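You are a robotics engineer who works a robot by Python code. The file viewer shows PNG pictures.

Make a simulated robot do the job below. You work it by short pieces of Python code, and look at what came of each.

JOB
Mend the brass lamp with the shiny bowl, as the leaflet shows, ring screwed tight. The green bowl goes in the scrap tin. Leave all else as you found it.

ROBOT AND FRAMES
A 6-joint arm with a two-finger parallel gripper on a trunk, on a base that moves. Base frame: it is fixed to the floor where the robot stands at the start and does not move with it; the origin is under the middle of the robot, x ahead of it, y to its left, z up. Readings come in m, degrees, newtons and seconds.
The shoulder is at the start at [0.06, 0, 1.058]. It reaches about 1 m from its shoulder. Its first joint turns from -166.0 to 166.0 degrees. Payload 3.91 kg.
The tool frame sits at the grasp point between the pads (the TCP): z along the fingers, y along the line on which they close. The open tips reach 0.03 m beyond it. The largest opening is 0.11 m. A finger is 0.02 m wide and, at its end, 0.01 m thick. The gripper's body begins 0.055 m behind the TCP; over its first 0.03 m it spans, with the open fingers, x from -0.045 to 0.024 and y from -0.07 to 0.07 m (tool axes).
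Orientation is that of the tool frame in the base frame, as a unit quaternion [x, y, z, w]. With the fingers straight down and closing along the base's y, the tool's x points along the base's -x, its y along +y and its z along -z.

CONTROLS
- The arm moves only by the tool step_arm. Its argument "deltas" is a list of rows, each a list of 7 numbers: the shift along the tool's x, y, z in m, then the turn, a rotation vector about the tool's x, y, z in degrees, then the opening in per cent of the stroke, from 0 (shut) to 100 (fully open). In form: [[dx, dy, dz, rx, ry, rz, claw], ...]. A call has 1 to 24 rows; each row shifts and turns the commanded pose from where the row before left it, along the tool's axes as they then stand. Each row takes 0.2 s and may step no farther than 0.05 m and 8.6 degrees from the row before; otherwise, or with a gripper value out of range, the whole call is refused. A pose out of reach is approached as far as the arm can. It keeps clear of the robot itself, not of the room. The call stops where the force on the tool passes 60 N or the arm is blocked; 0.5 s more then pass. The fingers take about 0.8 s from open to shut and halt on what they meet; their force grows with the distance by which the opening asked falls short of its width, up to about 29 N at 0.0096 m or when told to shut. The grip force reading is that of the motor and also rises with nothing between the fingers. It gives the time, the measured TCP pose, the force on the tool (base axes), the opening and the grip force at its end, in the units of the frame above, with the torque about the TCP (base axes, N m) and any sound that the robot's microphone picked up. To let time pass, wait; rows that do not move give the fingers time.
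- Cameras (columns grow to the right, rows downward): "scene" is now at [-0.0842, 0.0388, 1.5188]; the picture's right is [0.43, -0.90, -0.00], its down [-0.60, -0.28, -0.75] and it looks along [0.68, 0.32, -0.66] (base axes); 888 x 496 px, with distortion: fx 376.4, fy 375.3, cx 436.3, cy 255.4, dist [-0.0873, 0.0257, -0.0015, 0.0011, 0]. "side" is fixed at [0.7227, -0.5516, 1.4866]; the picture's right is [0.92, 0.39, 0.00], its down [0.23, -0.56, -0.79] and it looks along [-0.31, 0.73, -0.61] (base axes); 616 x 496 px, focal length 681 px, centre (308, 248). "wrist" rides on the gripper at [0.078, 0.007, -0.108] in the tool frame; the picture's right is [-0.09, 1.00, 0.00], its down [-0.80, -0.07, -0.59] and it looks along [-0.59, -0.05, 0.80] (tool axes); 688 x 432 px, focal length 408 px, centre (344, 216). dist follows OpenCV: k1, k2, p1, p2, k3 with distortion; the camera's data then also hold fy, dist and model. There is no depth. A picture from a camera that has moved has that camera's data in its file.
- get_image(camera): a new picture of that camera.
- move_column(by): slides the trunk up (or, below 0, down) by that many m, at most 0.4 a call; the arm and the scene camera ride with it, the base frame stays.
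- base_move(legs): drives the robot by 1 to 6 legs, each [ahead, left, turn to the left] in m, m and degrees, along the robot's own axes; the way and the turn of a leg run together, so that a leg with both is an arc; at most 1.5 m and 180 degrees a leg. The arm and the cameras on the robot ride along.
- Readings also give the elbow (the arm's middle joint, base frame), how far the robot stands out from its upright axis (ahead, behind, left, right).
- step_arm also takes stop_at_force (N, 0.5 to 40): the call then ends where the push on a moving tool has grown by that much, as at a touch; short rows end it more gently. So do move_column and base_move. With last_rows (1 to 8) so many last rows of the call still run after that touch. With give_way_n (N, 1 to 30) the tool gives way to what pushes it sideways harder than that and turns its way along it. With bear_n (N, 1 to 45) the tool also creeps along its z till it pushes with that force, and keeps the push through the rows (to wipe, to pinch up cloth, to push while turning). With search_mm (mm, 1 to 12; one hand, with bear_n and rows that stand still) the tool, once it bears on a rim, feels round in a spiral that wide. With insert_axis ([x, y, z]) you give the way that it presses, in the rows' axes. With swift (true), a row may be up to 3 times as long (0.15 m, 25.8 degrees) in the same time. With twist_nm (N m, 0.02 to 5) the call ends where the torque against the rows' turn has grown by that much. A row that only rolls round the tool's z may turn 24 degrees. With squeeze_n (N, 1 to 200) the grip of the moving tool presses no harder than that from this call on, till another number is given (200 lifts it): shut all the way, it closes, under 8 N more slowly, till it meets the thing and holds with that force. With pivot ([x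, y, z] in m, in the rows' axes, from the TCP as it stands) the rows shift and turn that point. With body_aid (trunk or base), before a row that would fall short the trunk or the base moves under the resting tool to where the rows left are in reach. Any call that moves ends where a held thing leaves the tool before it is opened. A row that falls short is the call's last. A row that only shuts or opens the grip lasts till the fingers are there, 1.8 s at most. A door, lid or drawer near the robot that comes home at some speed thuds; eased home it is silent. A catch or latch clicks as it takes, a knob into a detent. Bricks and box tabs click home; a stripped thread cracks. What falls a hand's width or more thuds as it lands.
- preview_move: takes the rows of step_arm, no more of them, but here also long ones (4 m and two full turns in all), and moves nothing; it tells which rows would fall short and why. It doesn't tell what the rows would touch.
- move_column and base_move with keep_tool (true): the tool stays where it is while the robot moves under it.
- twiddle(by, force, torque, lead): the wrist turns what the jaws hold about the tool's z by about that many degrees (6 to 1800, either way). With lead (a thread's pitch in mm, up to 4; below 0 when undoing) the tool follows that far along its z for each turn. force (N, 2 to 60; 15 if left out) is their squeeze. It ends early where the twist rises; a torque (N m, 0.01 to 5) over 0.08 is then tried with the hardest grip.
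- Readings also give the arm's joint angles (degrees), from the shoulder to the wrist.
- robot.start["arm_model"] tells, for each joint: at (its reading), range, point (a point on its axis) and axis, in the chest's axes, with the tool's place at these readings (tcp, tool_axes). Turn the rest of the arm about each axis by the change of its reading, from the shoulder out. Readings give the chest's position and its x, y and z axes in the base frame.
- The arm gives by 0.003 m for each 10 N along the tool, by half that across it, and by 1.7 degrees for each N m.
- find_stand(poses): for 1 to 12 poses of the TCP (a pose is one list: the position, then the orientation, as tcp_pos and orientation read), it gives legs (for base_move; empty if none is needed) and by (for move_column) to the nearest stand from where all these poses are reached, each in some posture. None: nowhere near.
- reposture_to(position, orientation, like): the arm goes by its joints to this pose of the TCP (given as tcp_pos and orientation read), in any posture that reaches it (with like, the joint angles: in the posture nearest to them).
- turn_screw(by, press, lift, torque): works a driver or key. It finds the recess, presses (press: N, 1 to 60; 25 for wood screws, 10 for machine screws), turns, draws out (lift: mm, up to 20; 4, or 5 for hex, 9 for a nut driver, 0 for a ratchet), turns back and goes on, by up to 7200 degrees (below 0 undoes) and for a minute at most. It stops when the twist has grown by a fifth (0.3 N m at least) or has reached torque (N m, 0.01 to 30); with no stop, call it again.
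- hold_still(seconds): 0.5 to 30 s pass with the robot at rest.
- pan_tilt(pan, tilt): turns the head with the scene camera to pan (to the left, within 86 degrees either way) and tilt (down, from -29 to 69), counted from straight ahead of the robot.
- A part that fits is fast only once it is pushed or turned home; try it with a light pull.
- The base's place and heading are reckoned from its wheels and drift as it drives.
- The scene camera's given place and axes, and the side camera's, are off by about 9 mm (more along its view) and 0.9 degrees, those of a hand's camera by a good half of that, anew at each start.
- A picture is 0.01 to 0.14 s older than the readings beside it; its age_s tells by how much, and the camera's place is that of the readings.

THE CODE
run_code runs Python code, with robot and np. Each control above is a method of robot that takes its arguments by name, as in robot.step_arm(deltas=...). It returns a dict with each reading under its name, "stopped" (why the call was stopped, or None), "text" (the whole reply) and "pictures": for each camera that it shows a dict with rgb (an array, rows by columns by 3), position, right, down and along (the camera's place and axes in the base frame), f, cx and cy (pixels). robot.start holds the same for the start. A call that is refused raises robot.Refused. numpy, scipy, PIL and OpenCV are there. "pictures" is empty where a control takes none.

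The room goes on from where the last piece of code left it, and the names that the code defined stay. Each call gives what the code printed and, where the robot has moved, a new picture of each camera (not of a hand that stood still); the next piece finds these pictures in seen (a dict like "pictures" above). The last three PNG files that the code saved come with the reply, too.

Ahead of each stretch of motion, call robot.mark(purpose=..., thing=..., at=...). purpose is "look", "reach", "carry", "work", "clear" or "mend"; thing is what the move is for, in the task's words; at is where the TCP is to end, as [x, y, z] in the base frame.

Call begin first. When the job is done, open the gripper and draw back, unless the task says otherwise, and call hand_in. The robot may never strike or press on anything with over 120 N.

Request:
begin()

```text
The code runs in /workdir/runs/start0.
time: 0.0
tcp_pos: [0.3991, -0.2938, 1.077]
orientation: [0.0, 1.0, 0.001, 0.001]
force: [0.4, -0.3, -0.3]
wrist_torque: [0.02, -0.02, 0.02]
opening: 0.1097
grip_force: 0.1
joint angles: [32.6, 24.5, 0.0, 88.9, 0.0, 66.7, -32.6]
elbow: [0.1717, -0.0696, 1.471]
trunk travel left (down, up): [-0.473, 0.067]
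robot x, y, heading: [-0.0, 0.0011, 0.0]
stands out: [0.489, 0.28, 0.28, 0.365]
chest position: [0.0004, -0.0003, 1.0581]
chest axes: [[1.0, 0.0, -0.0006], [0.0, 1.0, 0.0008], [0.0006, -0.0008, 1.0]]
head pan, tilt: [25.2, 41.1]
at 0 s; pictures: scene, wrist, side
```

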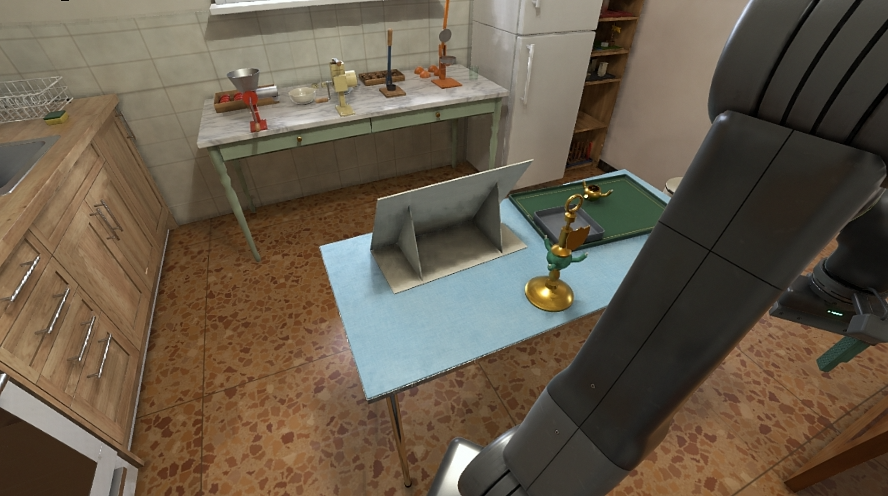

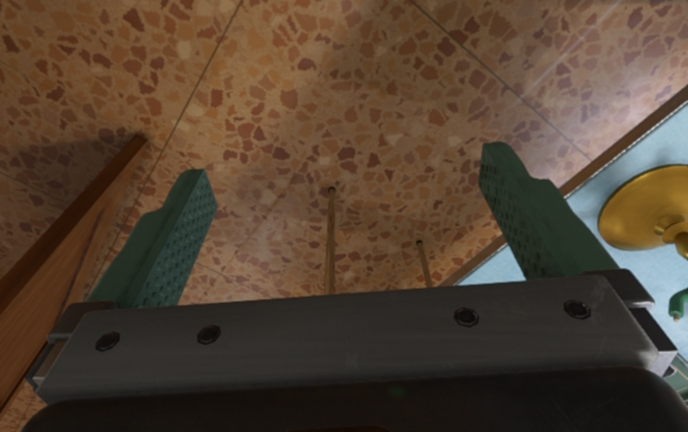

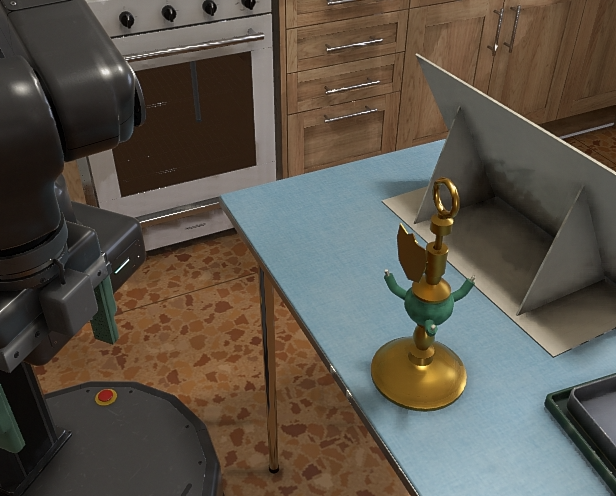

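```python
from PIL import Image
import cv2, json
S=robot.start
print(S.keys())
print(S['arm_model'])
for k,p in S['pictures'].items():
    print(k,{a:b for a,b in p.items() if a!='rgb'})
def crop(p,box,s,name):
    im=Image.fromarray(p['rgb'] if isinstance(p,dict) else p).crop(box)
    im=im.resize((int(im.width*s),int(im.height*s)),Image.LANCZOS); im.save(name)
crop(S['pictures']['scene'],(480,150,720,330),5,'a.png')
crop(S['pictures']['side'],(340,160,520,420),4,'b.png')
```

```text
dict_keys(['stopped', 'text', 'time', 'tcp_pos', 'orientation', 'force', 'wrist_torque', 'opening', 'grip_force', 'joint angles', 'elbow', 'trunk travel left (down, up)', 'robot x, y, heading', 'stands out', 'chest position', 'chest axes', 'head pan, tilt', 'pictures', 'arm_model'])
{'at': [32.6, 24.47, 0.0, 88.88, 0.0, 66.65, -32.59], 'range': [[-164.0, 164.0], [-84.0, 118.0], [0.0, 0.0], [2.0, 152.0], [-164.0, 164.0], [-115.0, 115.0], [-172.0, 172.0]], 'point': [[0.0595, 0.0007, -0.1798], [0.0594, 0.0008, 0.0002], [0.1043, -0.0278, 0.1176], [0.1708, -0.0702, 0.4124], [0.2433, -0.1166, 0.3209], [0.3976, -0.2926, 0.2241], [0.3977, -0.2927, 0.1541]], 'axis': [[0.0006, -0.0008, -1.0], [0.5387, 0.8425, -0.0003], [0.0, 0.0, 0.0], [0.5387, 0.8425, -0.0003], [0.7737, -0.495, -0.3954], [0.5387, 0.8425, -0.0004], [0.0006, -0.0009, -1.0]], 'slides': [False, False, False, False, False, False, False], 'tcp': [0.3977, -0.2928, 0.0191], 'tool_axes': [[-1.0, 0.0, -0.0006], [0.0, 1.0, -0.0009], [0.0006, -0.0009, -1.0]]}
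scene {'position': array([-0.0842,  0.0388,  1.5188]), 'right': array([ 0.426 , -0.9047, -0.001 ]), 'down': array([-0.5955, -0.2795, -0.7532]), 'along': array([ 0.6811,  0.3214, -0.6578]), 'f': 376.4, 'cx': 436.3, 'cy': 255.4, 'fy': 375.3, 'dist': array([-0.0873,  0.0257, -0.0015,  0.0011,  0.    ]), 'model': 'radial', 'age_s': 0.126}
wrist {'position': array([ 0.3214, -0.2884,  1.1834]), 'right': array([ 8.800e-02,  9.961e-01, -5.000e-04]), 'down': array([ 0.8014, -0.0705,  0.594 ]), 'along': array([ 0.5916, -0.0528, -0.8045]), 'f': 407.6, 'cx': 344.0, 'cy': 216.0, 'age_s': 0.115}
side {'position': array([ 0.7227, -0.5516,  1.4866]), 'right': array([0.922 , 0.3872, 0.    ]), 'down': array([ 0.235 , -0.5595, -0.7948]), 'along': array([-0.3077,  0.7328, -0.6068]), 'f': 681.4, 'cx': 308.0, 'cy': 248.0, 'age_s': 0.117}
at 0 s; pictures: a.png, b.png
```

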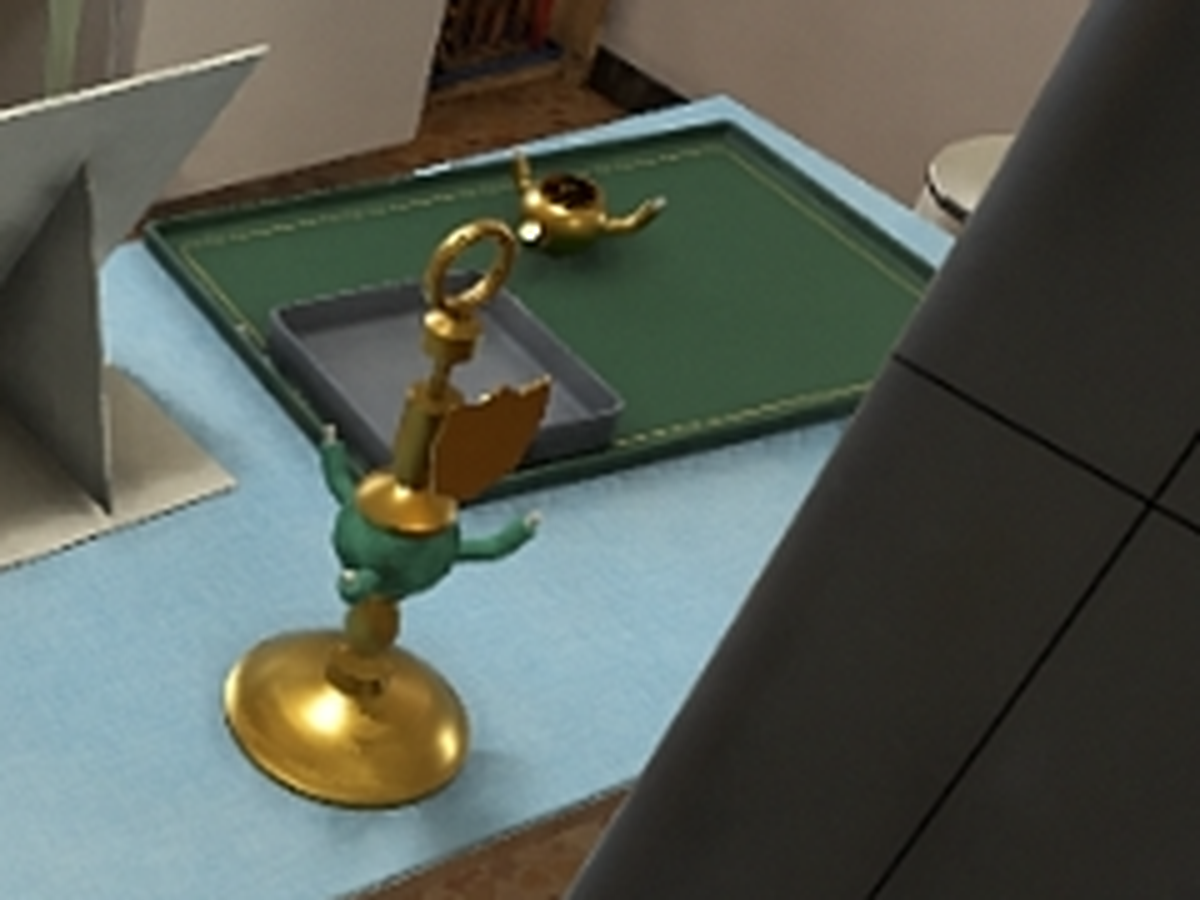

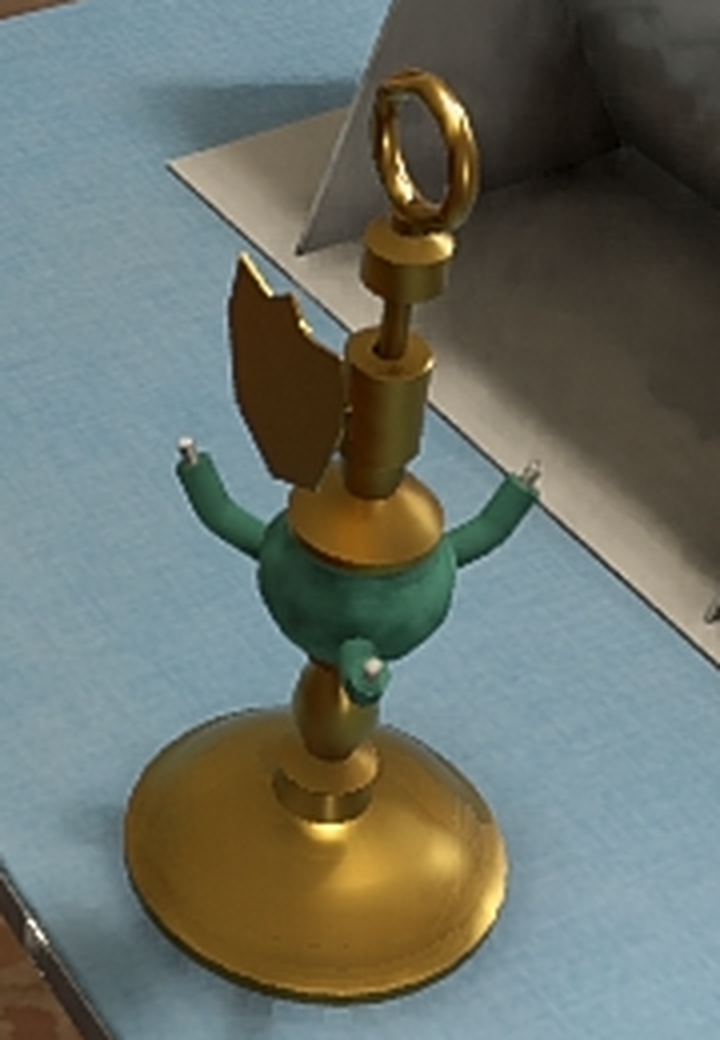

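```python
from scipy.spatial.transform import Rotation as R
from scipy.optimize import least_squares
np.set_printoptions(precision=4,suppress=True,linewidth=150)
def K_of(p): return np.array([[p['f'],0,p['cx']],[0,p.get('fy',p['f']),p['cy']],[0,0,1.]])
def ray(p,uv):
    d=p.get('dist',None)
    if d is None: x=(uv[0]-p['cx'])/p['f']; y=(uv[1]-p['cy'])/p['f']
    else:
        x,y=cv2.undistortPoints(np.array([[uv]],float),K_of(p),np.array(d,float))[0,0]
    v=x*np.array(p['right'])+y*np.array(p['down'])+np.array(p['along'])
    return np.array(p['position'],float),v/np.linalg.norm(v)
def proj(p,X):
    X=np.atleast_2d(np.array(X,float))-np.array(p['position'])
    c=np.stack([X@np.array(p['right']),X@np.array(p['down']),X@np.array(p['along'])],1)
    d=p.get('dist',None)
    uv,_=cv2.projectPoints(c.reshape(-1,1,3),np.zeros(3),np.zeros(3),K_of(p),np.zeros(5) if d is None else np.array(d,float))
    return uv.reshape(-1,2).squeeze()
def onz(p,uv,z):
    o,v=ray(p,uv); return o+v*(z-o[2])/v[2]
def tri(*obs):
    A=np.zeros((3,3));b=np.zeros(3);rs=[]
    for p,uv in obs:
        o,v=ray(p,uv);M=np.eye(3)-np.outer(v,v);A+=M;b+=M@o;rs.append((o,M))
    X=np.linalg.solve(A,b)
    return X,[round(float(np.linalg.norm(M@(X-o))),4) for o,M in rs]
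sc0=S['pictures']['scene'];sd0=S['pictures']['side'];w0=S['pictures']['wrist']
A=lambda x,y:(480+x/5,150+y/5)
B=lambda x,y:(340+x/4,160+y/4)
print('ring c',tri((sc0,A(470,266)),(sd0,B(425,150))))
print('nut',tri((sc0,A(450,335)),(sd0,B(406,262))))
print('lid',tri((sc0,A(405,502)),(sd0,B(366,520))))
print('bowl',tri((sc0,A(396,545)),(sd0,B(356,578))))
print('foot',tri((sc0,A(346,718)),(sd0,B(316,855))))
print('table corner',tri((sc0,(320,247)),(sd0,(220,195))))
print('leaf base corner',tri((sc0,(393.5,292.5)),(sd0,(382,201))))
print('leaf base corner2',tri((sc0,(527,246.5)),(sd0,(555,356))))
print('leaf top corner',tri((sc0,(377.5,198)),(sd0,(417,54))))
```

```text
ring c (array([0.624 , 0.0586, 1.0947]), [0.0001, 0.0001])
nut (array([0.6237, 0.0586, 1.0592]), [0.0008, 0.0008])
lid (array([0.6229, 0.058 , 0.967 ]), [0.0005, 0.0005])
bowl (array([0.6219, 0.0573, 0.9433]), [0.0008, 0.0008])
foot (array([0.6224, 0.0569, 0.8246]), [0.0, 0.0])
table corner (array([0.2565, 0.3377, 0.9979]), [0.1448, 0.1448])
leaf base corner (array([0.4564, 0.4133, 0.8303]), [0.0015, 0.0015])
leaf base corner2 (array([0.7804, 0.1568, 0.8252]), [0.0003, 0.0003])
leaf top corner (array([0.4838, 0.4468, 1.0856]), [0.0028, 0.0028])
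at 0 s; pictures: none, as the robot has not moved
```

```python
ZT=0.822
for n,uv in dict(tc1=(320,247),tc2=(367,398),tc3=(624,169),lb1=(393.5,292.5),lb2=(527,246.5),lb3=(371,251),tray1=A(145,228),tray2=A(730,122),tray3=A(400,520),tin1=A(272,312),tin2=A(475,275),tin3=A(622,405),shiny=A(565,235)).items():
    print(n,onz(sc0,uv,ZT))
print(onz(sd0,(220,195),ZT),onz(sd0,(418,495),ZT),onz(sd0,(443,140),ZT),onz(sd0,(546,402),ZT))
print('leaf top 2',onz(sc0,(533,160),1.0856))
def topview(p,z,x0,x1,y0,y1,res=0.002):
    xs=np.arange(x1,x0,-res);ys=np.arange(y1,y0,-res)
    X,Y=np.meshgrid(xs,ys,indexing='ij')
    P=np.stack([X.ravel(),Y.ravel(),np.full(X.size,z)],1)
    uv=proj(p,P); dep=(P-p['position'])@p['along']
    c=(P-p['position']); r=np.hypot(c@p['right'],c@p['down'])/np.maximum(dep,1e-6)
    uv[(dep<=0)|(r>1.7)]=-10
    uv=uv.reshape(*X.shape,2).astype(np.float32)
    return cv2.remap(p['rgb'],uv[...,0],uv[...,1],cv2.INTER_CUBIC)
Image.fromarray(topview(sc0,ZT,0,1.6,-0.8,1.0)).save('a.png')
Image.fromarray(topview(sc0,0,-0.5,3.5,-2,3,0.005)).save('b.png')
crop(sc0,(0,0,888,496),2,'c.png')
```

```text
tc1 [0.5267 0.7021 0.822 ]
tc2 [0.1882 0.32   0.822 ]
tc3 [ 1.4197 -0.0689  0.822 ]
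lb1 [0.4614 0.4164 0.822 ]
lb2 [0.7847 0.1576 0.822 ]
lb3 [0.5752 0.5566 0.822 ]
tray1 [1.0293 0.2859 0.822 ]
tray2 [ 1.3766 -0.0793  0.822 ]
tray3 [0.7922 0.0629 0.822 ]
tin1 [0.9663 0.1808 0.822 ]
tin2 [1.0697 0.0665 0.822 ]
tin3 [ 0.9615 -0.042   0.822 ]
shiny [1.1494 0.0171 0.822 ]
[0.18   0.3341 0.822 ] [ 0.668  -0.1116  0.822 ] [0.4984 0.6899 0.822 ] [0.7797 0.0751 0.822 ]
leaf top 2 [0.7958 0.1865 1.0856]
at 0 s; pictures: a.png, b.png, c.png
```

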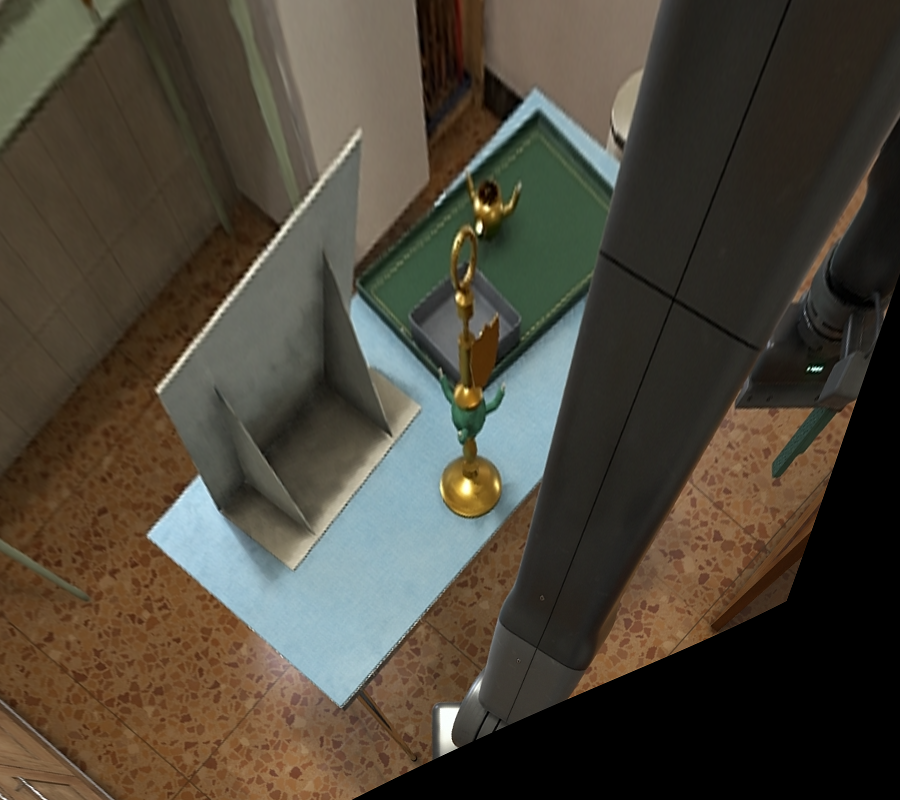

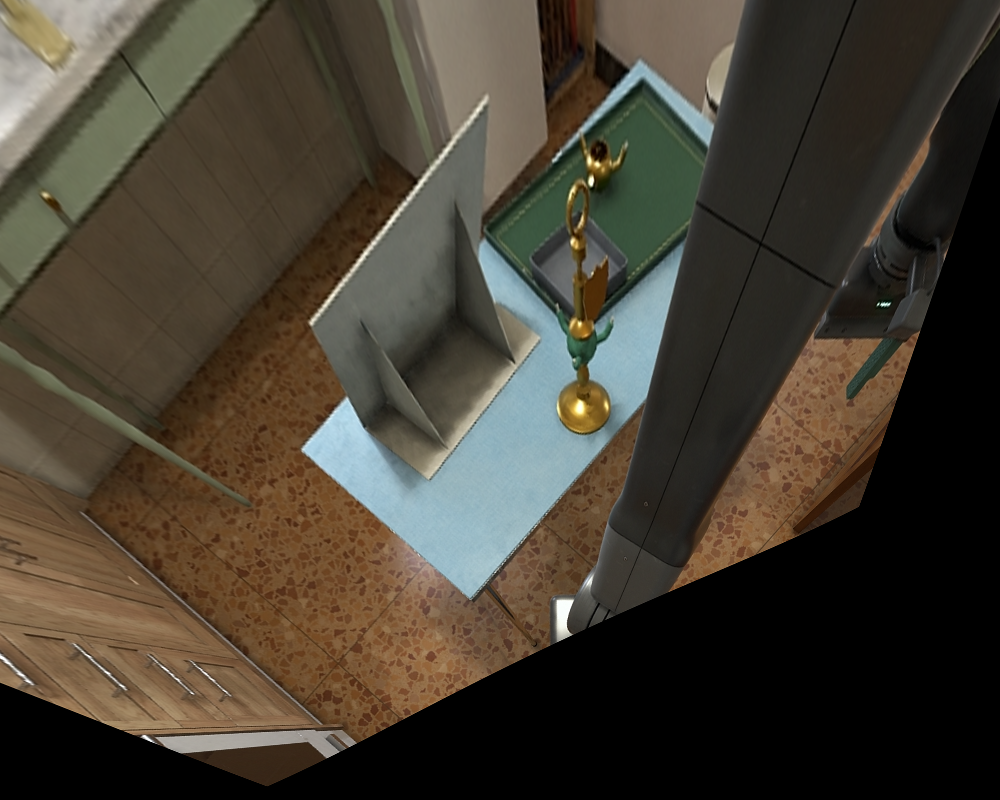

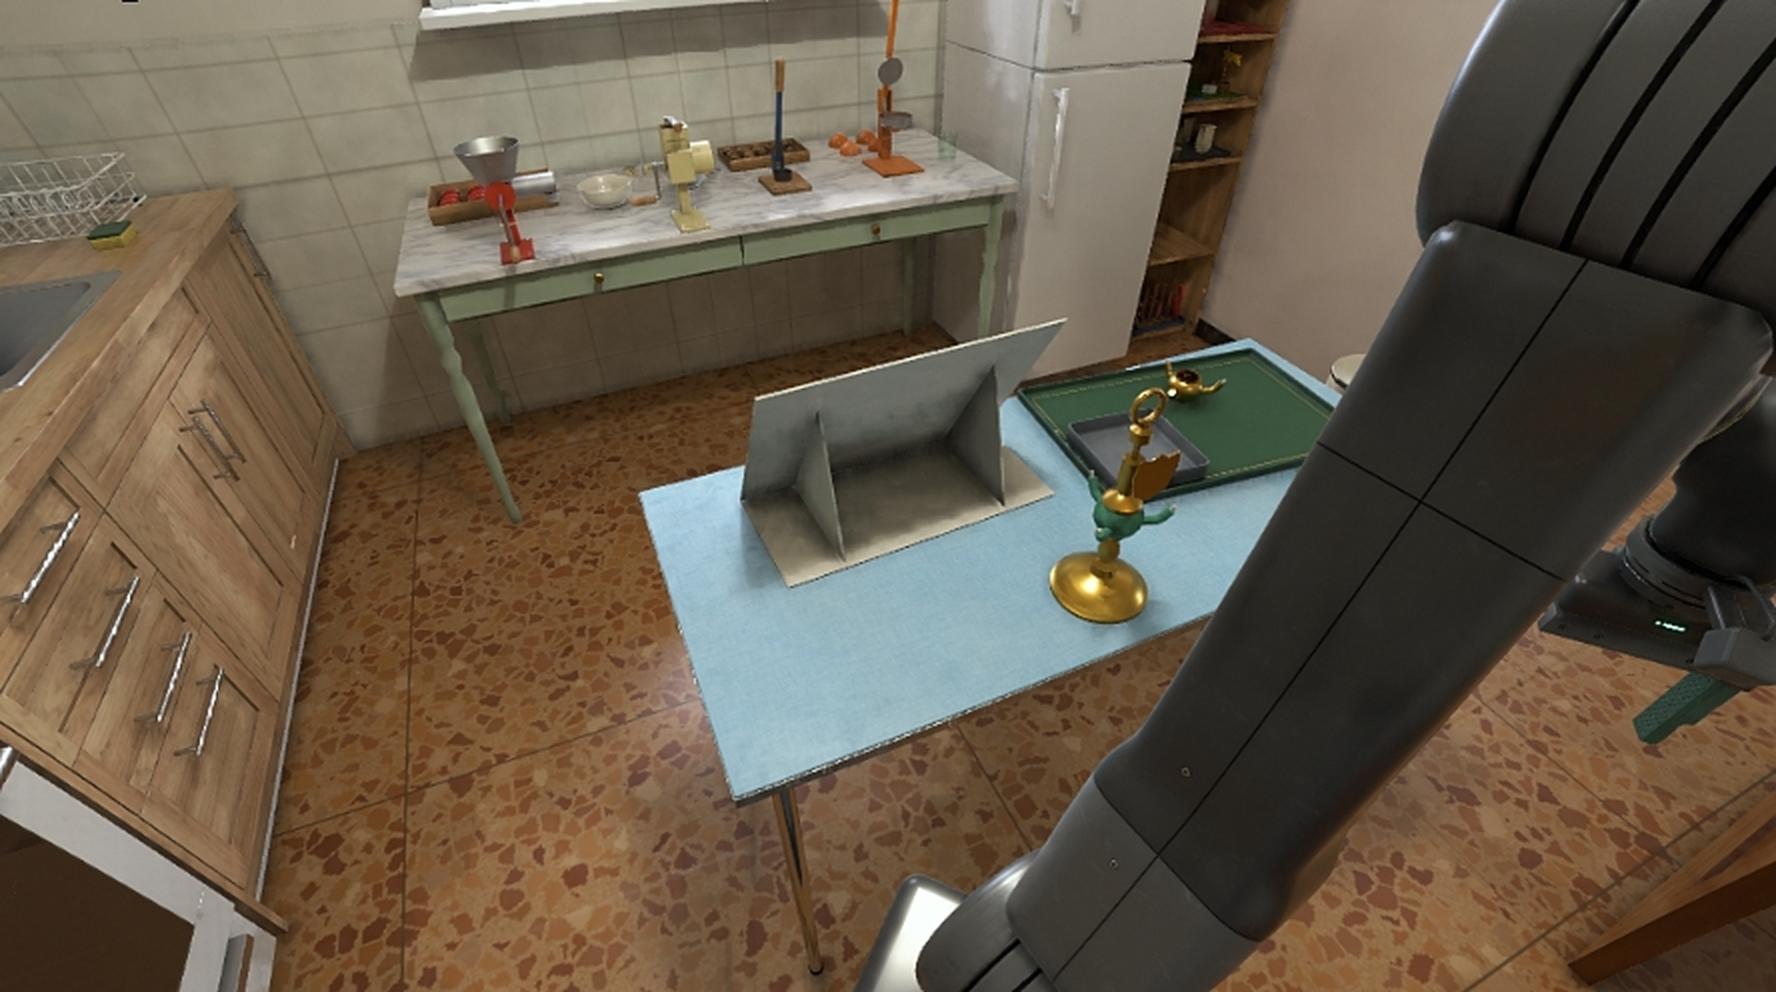

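```python
for uv in [(140,135),(331,188),(420,241)]: print(onz(w0,uv,0))
print(onz(sc0,(786,485),0),onz(sc0,(408,486),0))
robot.mark(purpose='look',thing='floor beside the table',at=S['tcp_pos'])
r=robot.pan_tilt(pan=-60,tilt=50)
print(r['text'])
```

```text
[ 0.8196 -0.9779  0.    ]
[ 1.0686 -0.4     0.    ]
[ 1.3338 -0.0903  0.    ]
[ 0.8515 -0.9691  0.    ] [0.2747 0.3251 0.    ]
time: 2.0
tcp_pos: [0.3994, -0.2939, 1.0774]
orientation: [0.0, 1.0, 0.002, 0.0]
force: [-0.2, 0.6, 0.4]
wrist_torque: [-0.02, -0.04, -0.01]
opening: 0.1097
grip_force: 0.1
joint angles: [32.6, 24.5, 0.0, 88.8, 0.0, 66.8, -32.6]
elbow: [0.1717, -0.0696, 1.471]
trunk travel left (down, up): [-0.473, 0.067]
robot x, y, heading: [-0.0, 0.0011, 0.0]
stands out: [0.489, 0.28, 0.28, 0.365]
chest position: [0.0004, -0.0004, 1.0581]
chest axes: [[1.0, 0.0, -0.0006], [0.0, 1.0, 0.0008], [0.0006, -0.0008, 1.0]]
head pan, tilt: [-60.0, 50.0]
at 2 s; pictures: scene, wrist, side
```

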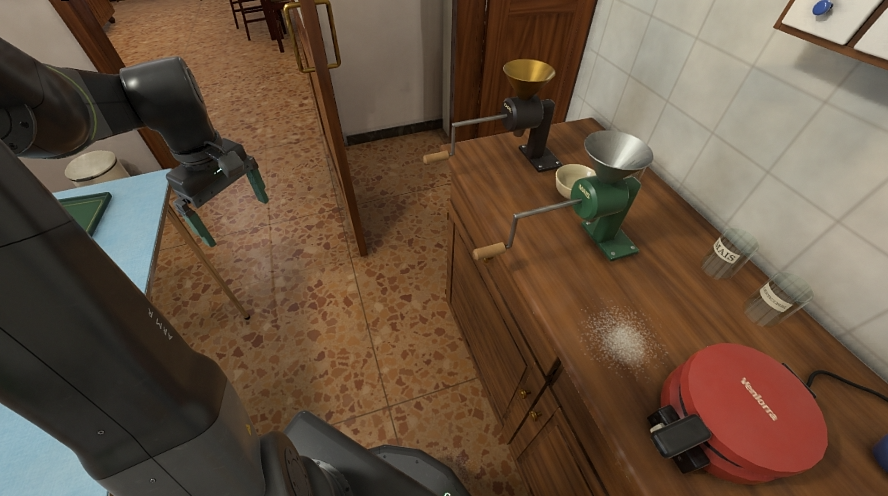

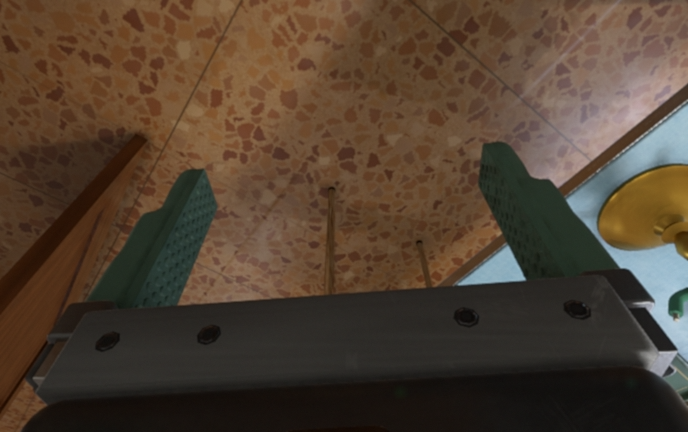

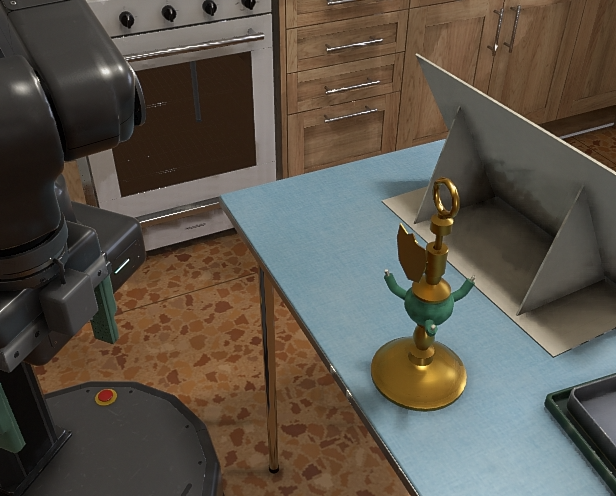

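```python
sc1=seen['scene']
e=np.array([0.668-0.18,-0.1116-0.3341]);e/=np.linalg.norm(e)
tv=np.array([e[0],e[1],0]);nv=np.array([-e[1],e[0],0]);zv=np.array([0,0,1.])
print(tv,nv,np.degrees(np.arctan2(nv[1],nv[0])))
tn=lambda X:np.array([np.dot(X,tv),np.dot(X,nv),X[2]])
W=lambda t,n,z:t*tv+n*nv+z*zv
print(sc1['position'])
for n,uv,z in [('sb foot',(449,298),0),('sb foot2',(530,494),0),('sb top',(449,143),0.9),('sb top',(449,143),0.85),('sb top2',(628,494),0.9),('crank',(476,255),1.0),('crank',(476,255),0.92),('crank2',(424,160),0.95),('door',(363,255),0),('leg',(247,318),0),('tcorner',(170,169),ZT)]:
    X=onz(sc1,uv,z);print(n,X,tn(X))
for X in [(0.623,0.058,1),(0.2747,0.3251,0),(0.575,0.557,0.82),(0.484,0.447,1.086),(0.796,0.1865,1.086),(1.12,0.017,0.85),(0.18,0.334,0.82)]: print(X,tn(np.array(X)))
```

```text
[ 0.7384 -0.6744  0.    ] [0.6744 0.7384 0.    ] 47.59393319434541
[-0.1266 -0.0751  1.5049]
sb foot [ 0.3179 -0.9678  0.    ] [ 0.8874 -0.5003  0.    ]
sb foot2 [-0.3245 -0.3855  0.    ] [ 0.0204 -0.5035  0.    ]
sb top [ 0.3029 -0.8922  0.9   ] [ 0.8253 -0.4545  0.9   ]
sb top [ 0.3384 -0.9597  0.85  ] [ 0.8971 -0.4804  0.85  ]
sb top2 [-0.3289 -0.2663  0.9   ] [-0.0633 -0.4184  0.9   ]
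crank [ 0.0248 -0.4773  1.    ] [ 0.3402 -0.3357  1.    ]
crank [ 0.0488 -0.541   0.92  ] [ 0.4009 -0.3666  0.92  ]
crank2 [ 0.2851 -0.7289  0.95  ] [ 0.7021 -0.3459  0.95  ]
door [ 0.8373 -0.9784  0.    ] [ 1.2781 -0.1578  0.    ]
leg [ 1.079  -0.3925  0.    ] [1.0614 0.4379 0.    ]
tcorner [ 1.0496 -0.4609  0.822 ] [1.0858 0.3675 0.822 ]
(0.623, 0.058, 1) [0.4209 0.463  1.    ]
(0.2747, 0.3251, 0) [-0.0164  0.4253  0.    ]
(0.575, 0.557, 0.82) [0.0489 0.799  0.82  ]
(0.484, 0.447, 1.086) [0.0559 0.6565 1.086 ]
(0.796, 0.1865, 1.086) [0.462  0.6745 1.086 ]
(1.12, 0.017, 0.85) [0.8155 0.7679 0.85  ]
(0.18, 0.334, 0.82) [-0.0923  0.368   0.82  ]
at 2 s; pictures: none, as the robot has not moved
```

```python
AM=S['arm_model']
JI=[0,1,3,4,5,6]
q0=np.array(AM['at'])[JI];JP=np.array(AM['point'])[JI];JA=np.array(AM['axis'])[JI];JA/=np.linalg.norm(JA,axis=1)[:,None];JR=np.array(AM['range'])[JI]
T0=np.array(AM['tcp']);R0=np.array(AM['tool_axes']).T
def fk(q,full=False):
    Rm=np.eye(3);t=np.zeros(3);pts=[]
    for i in range(6):
        pts.append(Rm@JP[i]+t)
        Ri=R.from_rotvec(JA[i]*np.radians(q[i]-q0[i])).as_matrix()
        t=t+Rm@(JP[i]-Ri@JP[i]);Rm=Rm@Ri
    if full: return Rm@T0+t,Rm@R0,np.array(pts)
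    return Rm@T0+t,Rm@R0
def chest(t,n,head,z=1.125):
    return W(t,n,z),R.from_euler('z',head,degrees=True).as_matrix()
def ik(p,Rt,ch,qs):
    pc=ch[1].T@(p-ch[0]);Rc=ch[1].T@Rt
    def f(q):
        a,b=fk(q);return np.r_[(a-pc)*5,R.from_matrix(b@Rc.T).as_rotvec()]
    s=least_squares(f,np.clip(qs,JR[:,0]+.1,JR[:,1]-.1),bounds=(JR[:,0],JR[:,1]),x_scale=50)
    return s.x,np.linalg.norm(s.fun)
def ori(az,pitch):
    # az: heading of the fingers in table axes (0=+t, 90=+n); pitch: below level; camera (tool x) on top / ahead
    h=np.cos(np.radians(az))*tv+np.sin(np.radians(az))*nv
    z=h*np.cos(np.radians(pitch))-zv*np.sin(np.radians(pitch))
    x=h*np.sin(np.radians(pitch))+zv*np.cos(np.radians(pitch))
    return np.stack([x,np.cross(z,x),z],1)
def avg(cam,n=6):
    ps=[robot.get_image(camera=cam)['pictures'][cam] for _ in range(n)]
    p=dict(ps[-1]);p['rgb']=np.mean([q['rgb'].astype(float) for q in ps],0).round().astype(np.uint8);return p
sdA=avg('side')
L=np.array([0.6232,0.058,0])
def overlay(p,box,s,name,pts=(),circles=()):
    im=np.array(Image.fromarray(p['rgb']).crop(box).resize(((box[2]-box[0])*s,(box[3]-box[1])*s),Image.BICUBIC))
    f=lambda uv:(np.atleast_2d(uv)-np.array(box[:2]))*s
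    for X,lab in pts:
        u=f(proj(p,X))[0];cv2.circle(im,tuple(int(a) for a in u),2,(255,0,0),-1)
        cv2.putText(im,lab,(int(u[0])+5,int(u[1])+4),cv2.FONT_HERSHEY_SIMPLEX,0.4,(255,255,255),1)
    for c,rad in circles:
        a=np.linspace(0,2*np.pi,60);u=f(proj(p,np.array(c)+rad*np.stack([np.cos(a),np.sin(a),0*a],1)))
        cv2.polylines(im,[u.round().astype(np.int32)],True,(255,0,255),1)
    Image.fromarray(im).save(name)
overlay(sdA,(375,170,490,345),7,'a.png',[(L+zv*z,'%.2f'%z) for z in np.arange(0.9,1.125,0.01)])
Image.fromarray(sdA['rgb']).crop((375,170,490,345)).resize((805,1225),Image.BICUBIC).save('b.png')
```

```text
at 2 s; pictures: a.png, b.png
```

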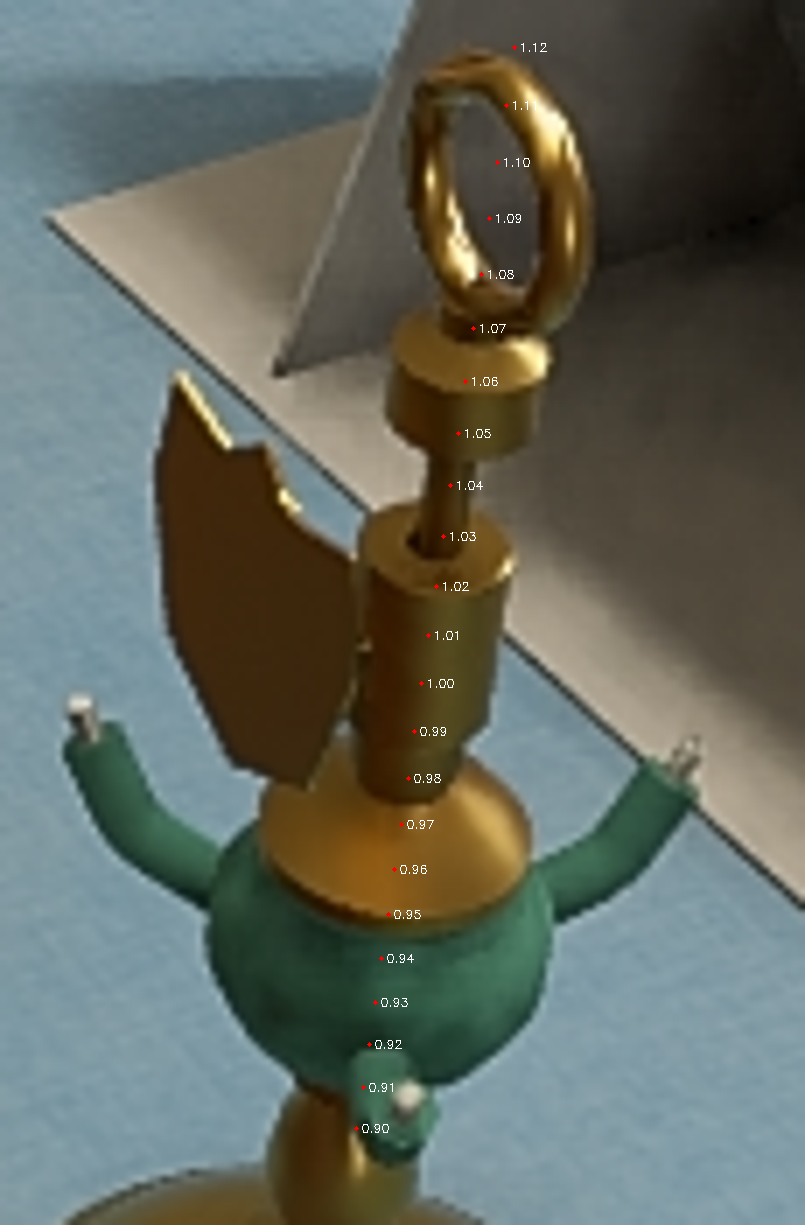

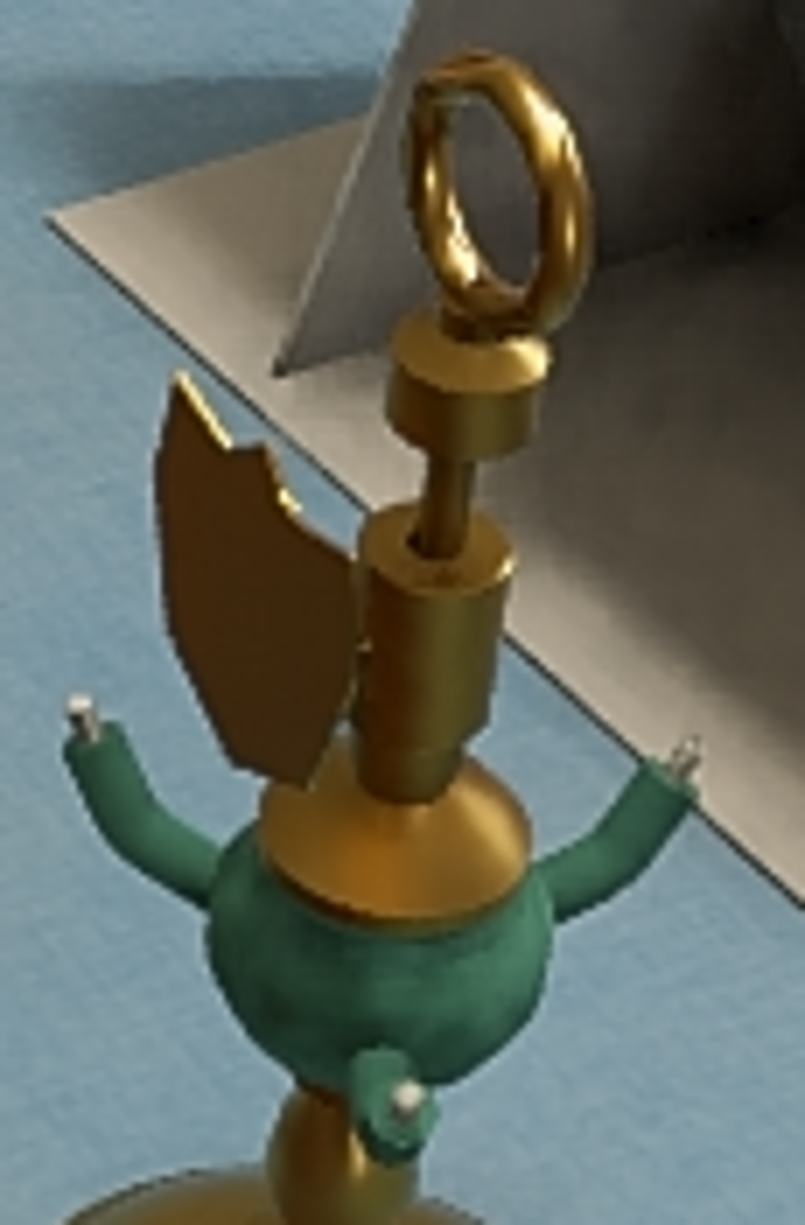

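```python
C=lambda x,y:(375+x/7,170+y/7)
Ltn=tn(L)
def rel(X):
    d=tn(X)-Ltn;return 'r %.4f az %.1f z %.4f'%(np.hypot(d[0],d[1]),np.degrees(np.arctan2(d[1],d[0])),X[2])
for a,b in [(A(348,580),C(80,705)),(A(330,432),C(690,748)),(A(533,519),C(408,1095))]:
    X,e_=tri((sc0,a),(sd0,b));print('wick',rel(X),e_)
X,e_=tri((sc0,A(447,386)),(sd0,C(178,372)));print('shield tip',rel(X),e_)
X,e_=tri((sc0,A(549,376)),(sd0,C(355,560)));print('shield tip',rel(X),e_)
X,e_=tri((sc0,A(503,386)),(sd0,C(266,446)));print('shield mid',rel(X),e_)
X,e_=tri((sc0,A(466,500)),(sd0,C(270,778)));print('shield bot',rel(X),e_)
for a in [A(521,153),A(660,203),A(530,232)]: print('shiny wick',tn(onz(sc0,a,0.885)))
print('shiny mouth',tn(onz(sc0,A(568,190),0.872)))
for a in [A(272,312),A(475,272),A(624,403)]: print('tin',tn(onz(sc0,a,0.86)))
for a in [A(145,226),A(730,120)]: print('tray',tn(onz(sc0,a,0.84)))
print(tn(onz(sd0,(546,397),0.84)),tn(onz(sd0,(570,390),0.86)))
crop(sc0,(530,185,600,285),12,'a.png')
```

```text
wick r 0.0617 az -150.1 z 0.9654 [0.0011, 0.0011]
wick r 0.0588 az 90.3 z 0.9655 [0.0002, 0.0002]
wick r 0.0583 az -31.2 z 0.9643 [0.0003, 0.0003]
shield tip r 0.0417 az -128.2 z 1.0588 [0.0041, 0.0041]
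shield tip r 0.0430 az -54.2 z 1.0549 [0.0009, 0.0009]
shield mid r 0.0353 az -91.1 z 1.0581 [0.0001, 0.0001]
shield bot r 0.0305 az -84.4 z 0.9923 [0.0008, 0.0008]
shiny wick [0.7954 0.8081 0.885 ]
shiny wick [0.8396 0.7218 0.885 ]
shiny wick [0.7346 0.7253 0.885 ]
shiny mouth [0.811  0.7736 0.872 ]
tin [0.5545 0.7408 0.86  ]
tin [0.7018 0.7297 0.86  ]
tin [0.6957 0.5832 0.86  ]
tray [0.5516 0.8834 0.84  ]
tray [1.0423 0.849  0.84  ]
[0.5293 0.5729 0.84  ] [0.5444 0.5908 0.86  ]
at 2 s; pictures: a.png
```

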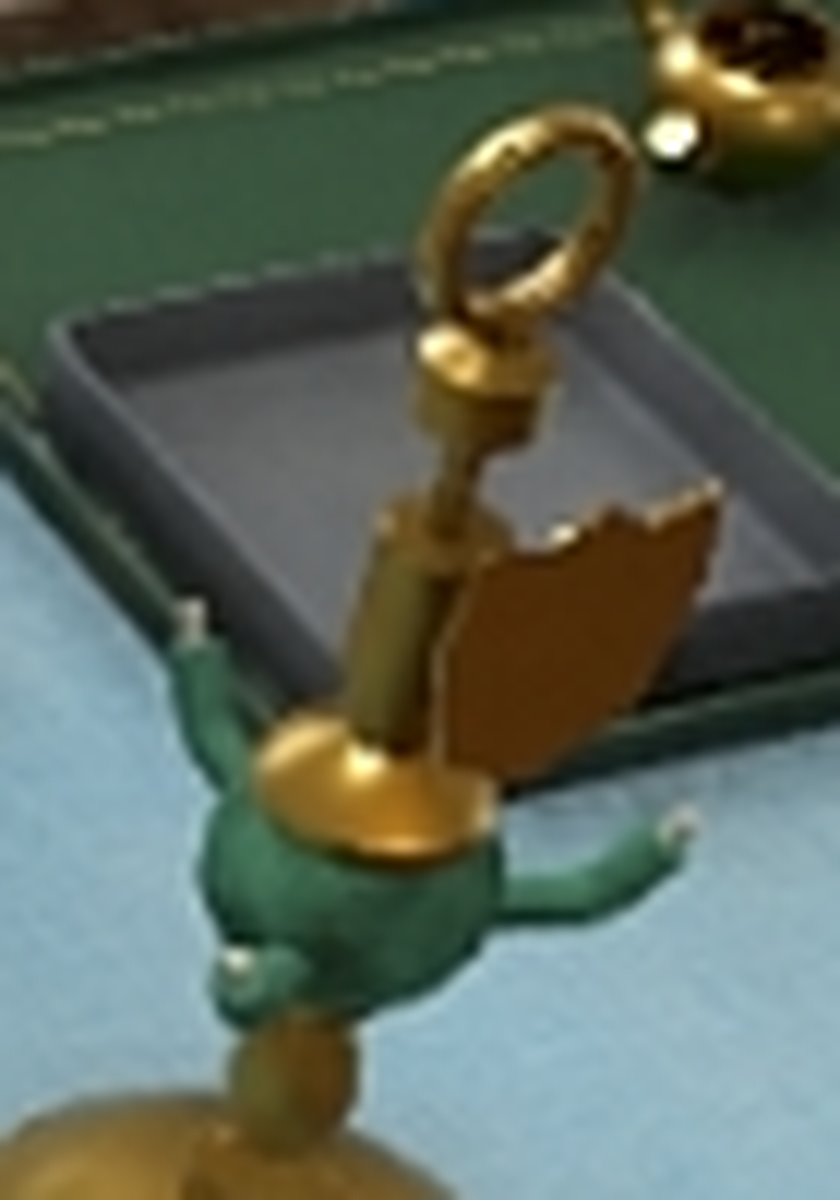

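```python
def segdist(a,b,c,d,n=25):
    P=np.linspace(a,b,n)[:,None];Q=np.linspace(c,d,n)[None];return np.linalg.norm(P-Q,axis=2).min()
def report(name,p,Rt,ch,qs):
    q,e_=ik(p,Rt,ch,qs);_,_,pts=fk(q,True);pts=pts@ch[1].T+ch[0]
    d=min(segdist(pts[i],pts[j],L+zv*.85,L+zv*1.07) for i,j in[(1,2),(2,4)])
    print('  %-10s'%name,q.round(0),'err %.3f'%e_,'elb',tn(pts[2]).round(2),'wr',tn(pts[4]).round(2),'rod %.2f'%d);return q
for ts,ns in [(0.3,0.05),(0.42,0.05),(0.55,0.05)]:
    ch=chest(ts,ns,47.6);print(ts,ns)
    q=report('ring',L+zv*1.11,ori(0,90),ch,[0,0,90,0,90,-90])
    for nm,c,az,pi in [('bowl',L+zv*0.943,30,45),('bowlup',L+zv*1.11,30,45),('tin30',W(.624,.66,.856),30,45),('tin45',W(.624,.66,.856),45,45),('tin60',W(.624,.66,.856),60,45),('tin90',W(.624,.66,.856),90,45)]:
        Rt=ori(az,pi);q=report(nm,c-0.02*Rt[:,2],Rt,ch,q)
    Rt=ori(27,45);q=report('shiny',W(.8,.76,.856)-0.02*Rt[:,2],Rt,ch,[20,60,60,-70,30,-60])
```

```text
0.3 0.05
  ring       [  9.  19. 103.   0.  58. -99.] err 0.000 elb [0.31 0.2  1.55] wr [0.42 0.46 1.32] rod 0.25
  bowl       [   4.   46.  135. -125.   45.    1.] err 0.000 elb [0.32 0.38 1.46] wr [0.28 0.38 1.1 ] rod 0.16
  bowlup     [ -7.  14. 131. -74.  43. -52.] err 0.000 elb [0.29 0.16 1.55] wr [0.28 0.38 1.27] rod 0.25
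  tin30      [  26.   66.   93. -126.   29.  -25.] err 0.000 elb [0.46 0.44 1.35] wr [0.49 0.58 1.02] rod 0.11
  tin45      [  33.   64.   93. -158.   23.  -12.] err 0.000 elb [0.5  0.42 1.36] wr [0.51 0.55 1.02] rod 0.11
  tin60      [  34.   64.   91. -164.   18.  -18.] err 0.146 elb [0.5  0.41 1.36] wr [0.52 0.55 1.02] rod 0.11
  tin90      [  36.   66.   93.  -56.  -30. -154.] err 0.000 elb [0.52 0.41 1.35] wr [0.62 0.5  1.01] rod 0.18
  shiny      [ 31.  79.  55. -76.  23. -81.] err 0.000 elb [0.51 0.46 1.26] wr [0.66 0.69 1.02] rod 0.18
0.42 0.05
  ring       [-10.  16. 107.   0.  57. -80.] err 0.000 elb [0.41 0.18 1.55] wr [0.42 0.46 1.32] rod 0.25
  bowl       [-26.  46. 131. -91.  45.  -4.] err 0.000 elb [0.3  0.35 1.46] wr [0.28 0.38 1.1 ] rod 0.16
  bowlup     [-33.  17. 125. -57.  58. -47.] err 0.000 elb [0.38 0.18 1.55] wr [0.28 0.38 1.27] rod 0.25
  tin30      [  11.   64.  100. -115.   36.  -21.] err 0.000 elb [0.49 0.47 1.36] wr [0.49 0.58 1.02] rod 0.12
  tin45      [  19.   63.  102. -143.   32.  -13.] err 0.000 elb [0.53 0.45 1.37] wr [0.51 0.55 1.02] rod 0.12
  tin60      [  24.   62.  101. -164.   28.  -10.] err 0.053 elb [0.56 0.44 1.37] wr [0.53 0.53 1.02] rod 0.13
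  tin90      [  25.   60.   96. -164.   12.  -34.] err 0.385 elb [0.56 0.42 1.39] wr [0.55 0.56 1.04] rod 0.16
  shiny      [ 23.  74.  70. -91.  27. -58.] err 0.000 elb [0.57 0.48 1.29] wr [0.66 0.69 1.02] rod 0.22
0.55 0.05
  ring       [-30.  19. 103.   0.  58. -60.] err 0.000 elb [0.5  0.19 1.55] wr [0.42 0.46 1.32] rod 0.25
  bowl       [-49.  48. 118. -59.  51. -17.] err 0.000 elb [0.33 0.3  1.45] wr [0.28 0.38 1.1 ] rod 0.16
  bowlup     [-51.  25. 112. -45.  70. -43.] err 0.000 elb [0.44 0.2  1.54] wr [0.28 0.38 1.27] rod 0.25
  tin30      [ -7.  64. 100. -97.  41. -22.] err 0.000 elb [0.51 0.47 1.36] wr [0.49 0.58 1.02] rod 0.12
  tin45      [  -0.   63.  105. -124.   37.  -14.] err 0.000 elb [0.55 0.47 1.37] wr [0.51 0.55 1.02] rod 0.12
  tin60      [   7.   62.  107. -151.   35.   -8.] err 0.000 elb [0.59 0.46 1.37] wr [0.54 0.52 1.02] rod 0.14
  tin90      [  11.   60.  104. -164.   25.  -22.] err 0.270 elb [0.61 0.45 1.38] wr [0.56 0.53 1.03] rod 0.16
  shiny      [ 11.  71.  78. -90.  34. -47.] err 0.000 elb [0.62 0.49 1.32] wr [0.66 0.69 1.02] rod 0.27
at 2 s; pictures: none, as the robot has not moved
```

```python
def tool_of(r): return np.array(r['tcp_pos']),R.from_quat(r['orientation']).as_matrix()
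p_,R_=tool_of(S)
WC=dict(position=R_.T@(w0['position']-p_),right=R_.T@w0['right'],down=R_.T@w0['down'],along=R_.T@w0['along'])
print(WC)
def wcam(p,Rt): return dict(position=p+Rt@WC['position'],right=Rt@WC['right'],down=Rt@WC['down'],along=Rt@WC['along'],f=407.6,cx=344,cy=216)
mask=np.ones((432,688),np.uint8)
cv2.fillPoly(mask,[np.array([(0,432),(25,375),(65,303),(88,300),(142,215),(185,168),(205,168),(218,205),(182,303),(526,278),(480,185),(484,142),(505,142),(550,180),(615,268),(640,275),(688,360),(688,432)])],0)
mask[0]=0;mask[:,0]=0;mask[:,-1]=0
from scipy.ndimage import distance_transform_edt as edt, map_coordinates
big=np.zeros((1432,1688),np.uint8);big[500:932,500:1188]=mask;sdf=edt(big)-edt(1-big)
LC=[W(0.052,0.66,1.086),W(0.462,0.675,1.086),W(0.46,0.82,0.825),W(0.05,0.80,0.825)]
G=np.array([(1-v)*((1-u)*LC[0]+u*LC[1])+v*((1-u)*LC[3]+u*LC[2]) for u in np.linspace(0,1,9) for v in np.linspace(0,1,7)])
from scipy.optimize import minimize
ch=chest(0.42,0.07,47.6)
def pose_q(q):
    a,b,pts=fk(q,True);return ch[1]@a+ch[0],ch[1]@b,pts@ch[1].T+ch[0]
def cost(q,v=False):
    p,Rt,pts=pose_q(q);c=wcam(p,Rt);uv=proj(c,G)
    s=map_coordinates(sdf,[np.clip(uv[:,1]+500,0,1431),np.clip(uv[:,0]+500,0,1687)],order=1)
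    cu=proj(c,np.array(LC));area=-0.5*np.sum(cu[:,0]*np.roll(cu[:,1],-1)-cu[:,1]*np.roll(cu[:,0],-1))
    tips=np.array([p+Rt@[0,y,0.03] for y in(-.06,.06)]);cl=np.linalg.norm(tips[:,None]-G[None],axis=2).min()
    if v: print(q.round(0),'tcp',tn(p).round(3),'z',tn(Rt[:,2]).round(2),'x',tn(Rt[:,0]).round(2),'area',int(area),'hidden',(s<0).sum(),'clear %.2f'%cl,cu.round(0).tolist())
    return -area/1e4+np.mean(np.maximum(0,10-s))*0.6+max(0,0.09-cl)*300
bd=[tuple(b) for b in JR];bd[2]=(32,150);bd[5]=(-168,168);bd[4]=(-112,112)
sols=[]
for qs in [[-20,50,40,0,100,-160],[-20,50,40,0,100,-90],[-20,50,40,0,100,100],[0,50,40,30,100,-120],[0,60,40,40,90,-150]]:
    s=minimize(cost,qs,bounds=bd,method='Powell');cost(s.x,True);sols.append(s.x)
```

```text
{'position': array([ 0.0775,  0.0056, -0.1065]), 'right': array([-0.088 ,  0.9961,  0.0027]), 'down': array([-0.8026, -0.0693, -0.5925]), 'along': array([-0.59  , -0.0544,  0.8056])}
[  4.  42.  86.  78.  27. 116.] tcp [0.388 0.731 1.044] z [-0.4   0.68 -0.62] x [0.24 0.73 0.64] area 200273 hidden 27 clear 0.04 [[-144.0, 329.0], [671.0, 599.0], [595.0, 125.0], [202.0, 186.0]]
[ 49. -84.  32. 164.  26. -43.] tcp [-0.298 -0.376  1.441] z [-0.81 -0.54  0.22] x [-0.56  0.62 -0.55] area 8685 hidden 0 clear 1.16 [[472.0, 193.0], [428.0, 59.0], [381.0, 123.0], [410.0, 236.0]]
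[ -3. -38.  40.  22.  31. -48.] tcp [0.445 0.015 1.96 ] z [-0.22  0.5   0.84] x [ 0.43  0.82 -0.38] area 9214 hidden 63 clear 1.08 [[-213.0, 510.0], [108.0, 489.0], [118.0, 459.0], [-104.0, 466.0]]
[-10. -82.  41. 110.  23. -35.] tcp [ 0.443 -0.603  1.607] z [-0.25 -0.75  0.61] x [-0.96  0.26 -0.07] area 7988 hidden 0 clear 1.39 [[469.0, 176.0], [492.0, 27.0], [430.0, 31.0], [416.0, 154.0]]
[-38.  38. 111.  37. -59. 162.] tcp [0.233 0.628 1.122] z [-0.11  0.99 -0.09] x [-0.01  0.09  1.  ] area -59146 hidden 37 clear 0.04 [[1.0, 223.0], [951.0, 208.0], [597.0, 306.0], [228.0, 306.0]]
at 2 s; pictures: none, as the robot has not moved
```

```python
from scipy.optimize import differential_evolution
sols=[]
for b6 in [(-168,-60),(60,168)]:
    s=differential_evolution(cost,[(-40,10),(30,65),(28,70),(-40,40),(70,113),b6],seed=1,maxiter=60,popsize=12,tol=1e-3,polish=False);cost(s.x,True);sols.append(s.x)
```

```text
[ -25.   44.   67.    8.  100. -126.] tcp [0.255 0.572 1.114] z [ 0.1  -0.52 -0.85] x [ 0.51  0.76 -0.41] area 23528350427 hidden 63 clear 0.09 [[-346.0, 411.0], [32634.0, -47101.0], [-162275.0, -1179052.0], [-848.0, -375.0]]
[ -9.  59.  49.  -7. 100. 148.] tcp [0.415 0.716 1.061] z [ 0.19 -0.43 -0.88] x [-0.61  0.65 -0.45] area 233401385381 hidden 57 clear 0.03 [[19224.0, 4771.0], [378.0, 334.0], [624.0, -309.0], [19175501.0, 30334426.0]]
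at 2 s; pictures: none, as the robot has not moved
```

```python
def cost(q,v=False):
    p,Rt,pts=pose_q(q);c=wcam(p,Rt);uv=proj(c,G)
    s=map_coordinates(sdf,[np.clip(uv[:,1]+500,0,1431),np.clip(uv[:,0]+500,0,1687)],order=1)
    cu=np.clip(proj(c,np.array(LC)),0,[688,432]);area=-0.5*np.sum(cu[:,0]*np.roll(cu[:,1],-1)-cu[:,1]*np.roll(cu[:,0],-1))
    tips=np.array([p+Rt@[0,y,0.03] for y in(-.06,.06)]);cl=np.linalg.norm(tips[:,None]-G[None],axis=2).min()
    if v: print(q.round(0),'tcp',tn(p).round(3),'z',tn(Rt[:,2]).round(2),'x',tn(Rt[:,0]).round(2),'area',int(area),'hidden',(s<0).sum(),'clear %.2f'%cl,cu.round(0).tolist())
    return -area/1e4+np.mean(np.maximum(0,10-s))*1.0+max(0,0.08-cl)*300
sols=[]
for b6 in [(-168,-60),(60,168)]:
    s=differential_evolution(cost,[(-40,10),(30,65),(28,70),(-40,40),(70,113),b6],seed=1,maxiter=60,popsize=12,tol=1e-3,polish=False);cost(s.x,True);sols.append(s.x)
```

```text
[ -27.   47.   52.  -11.   77. -160.] tcp [0.222 0.753 1.164] z [ 0.13  0.16 -0.98] x [-0.16  0.98  0.14] area 149161 hidden 6 clear 0.10 [[2.0, 309.0], [679.0, 259.0], [525.0, 10.0], [117.0, 9.0]]
[ -3.  43.  59.  29.  70. 168.] tcp [0.349 0.752 1.14 ] z [-0.47  0.14 -0.87] x [-0.07  0.98  0.19] area 160143 hidden 7 clear 0.08 [[47.0, 189.0], [637.0, 402.0], [676.0, 13.0], [247.0, 2.0]]
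at 2 s; pictures: none, as the robot has not moved
```

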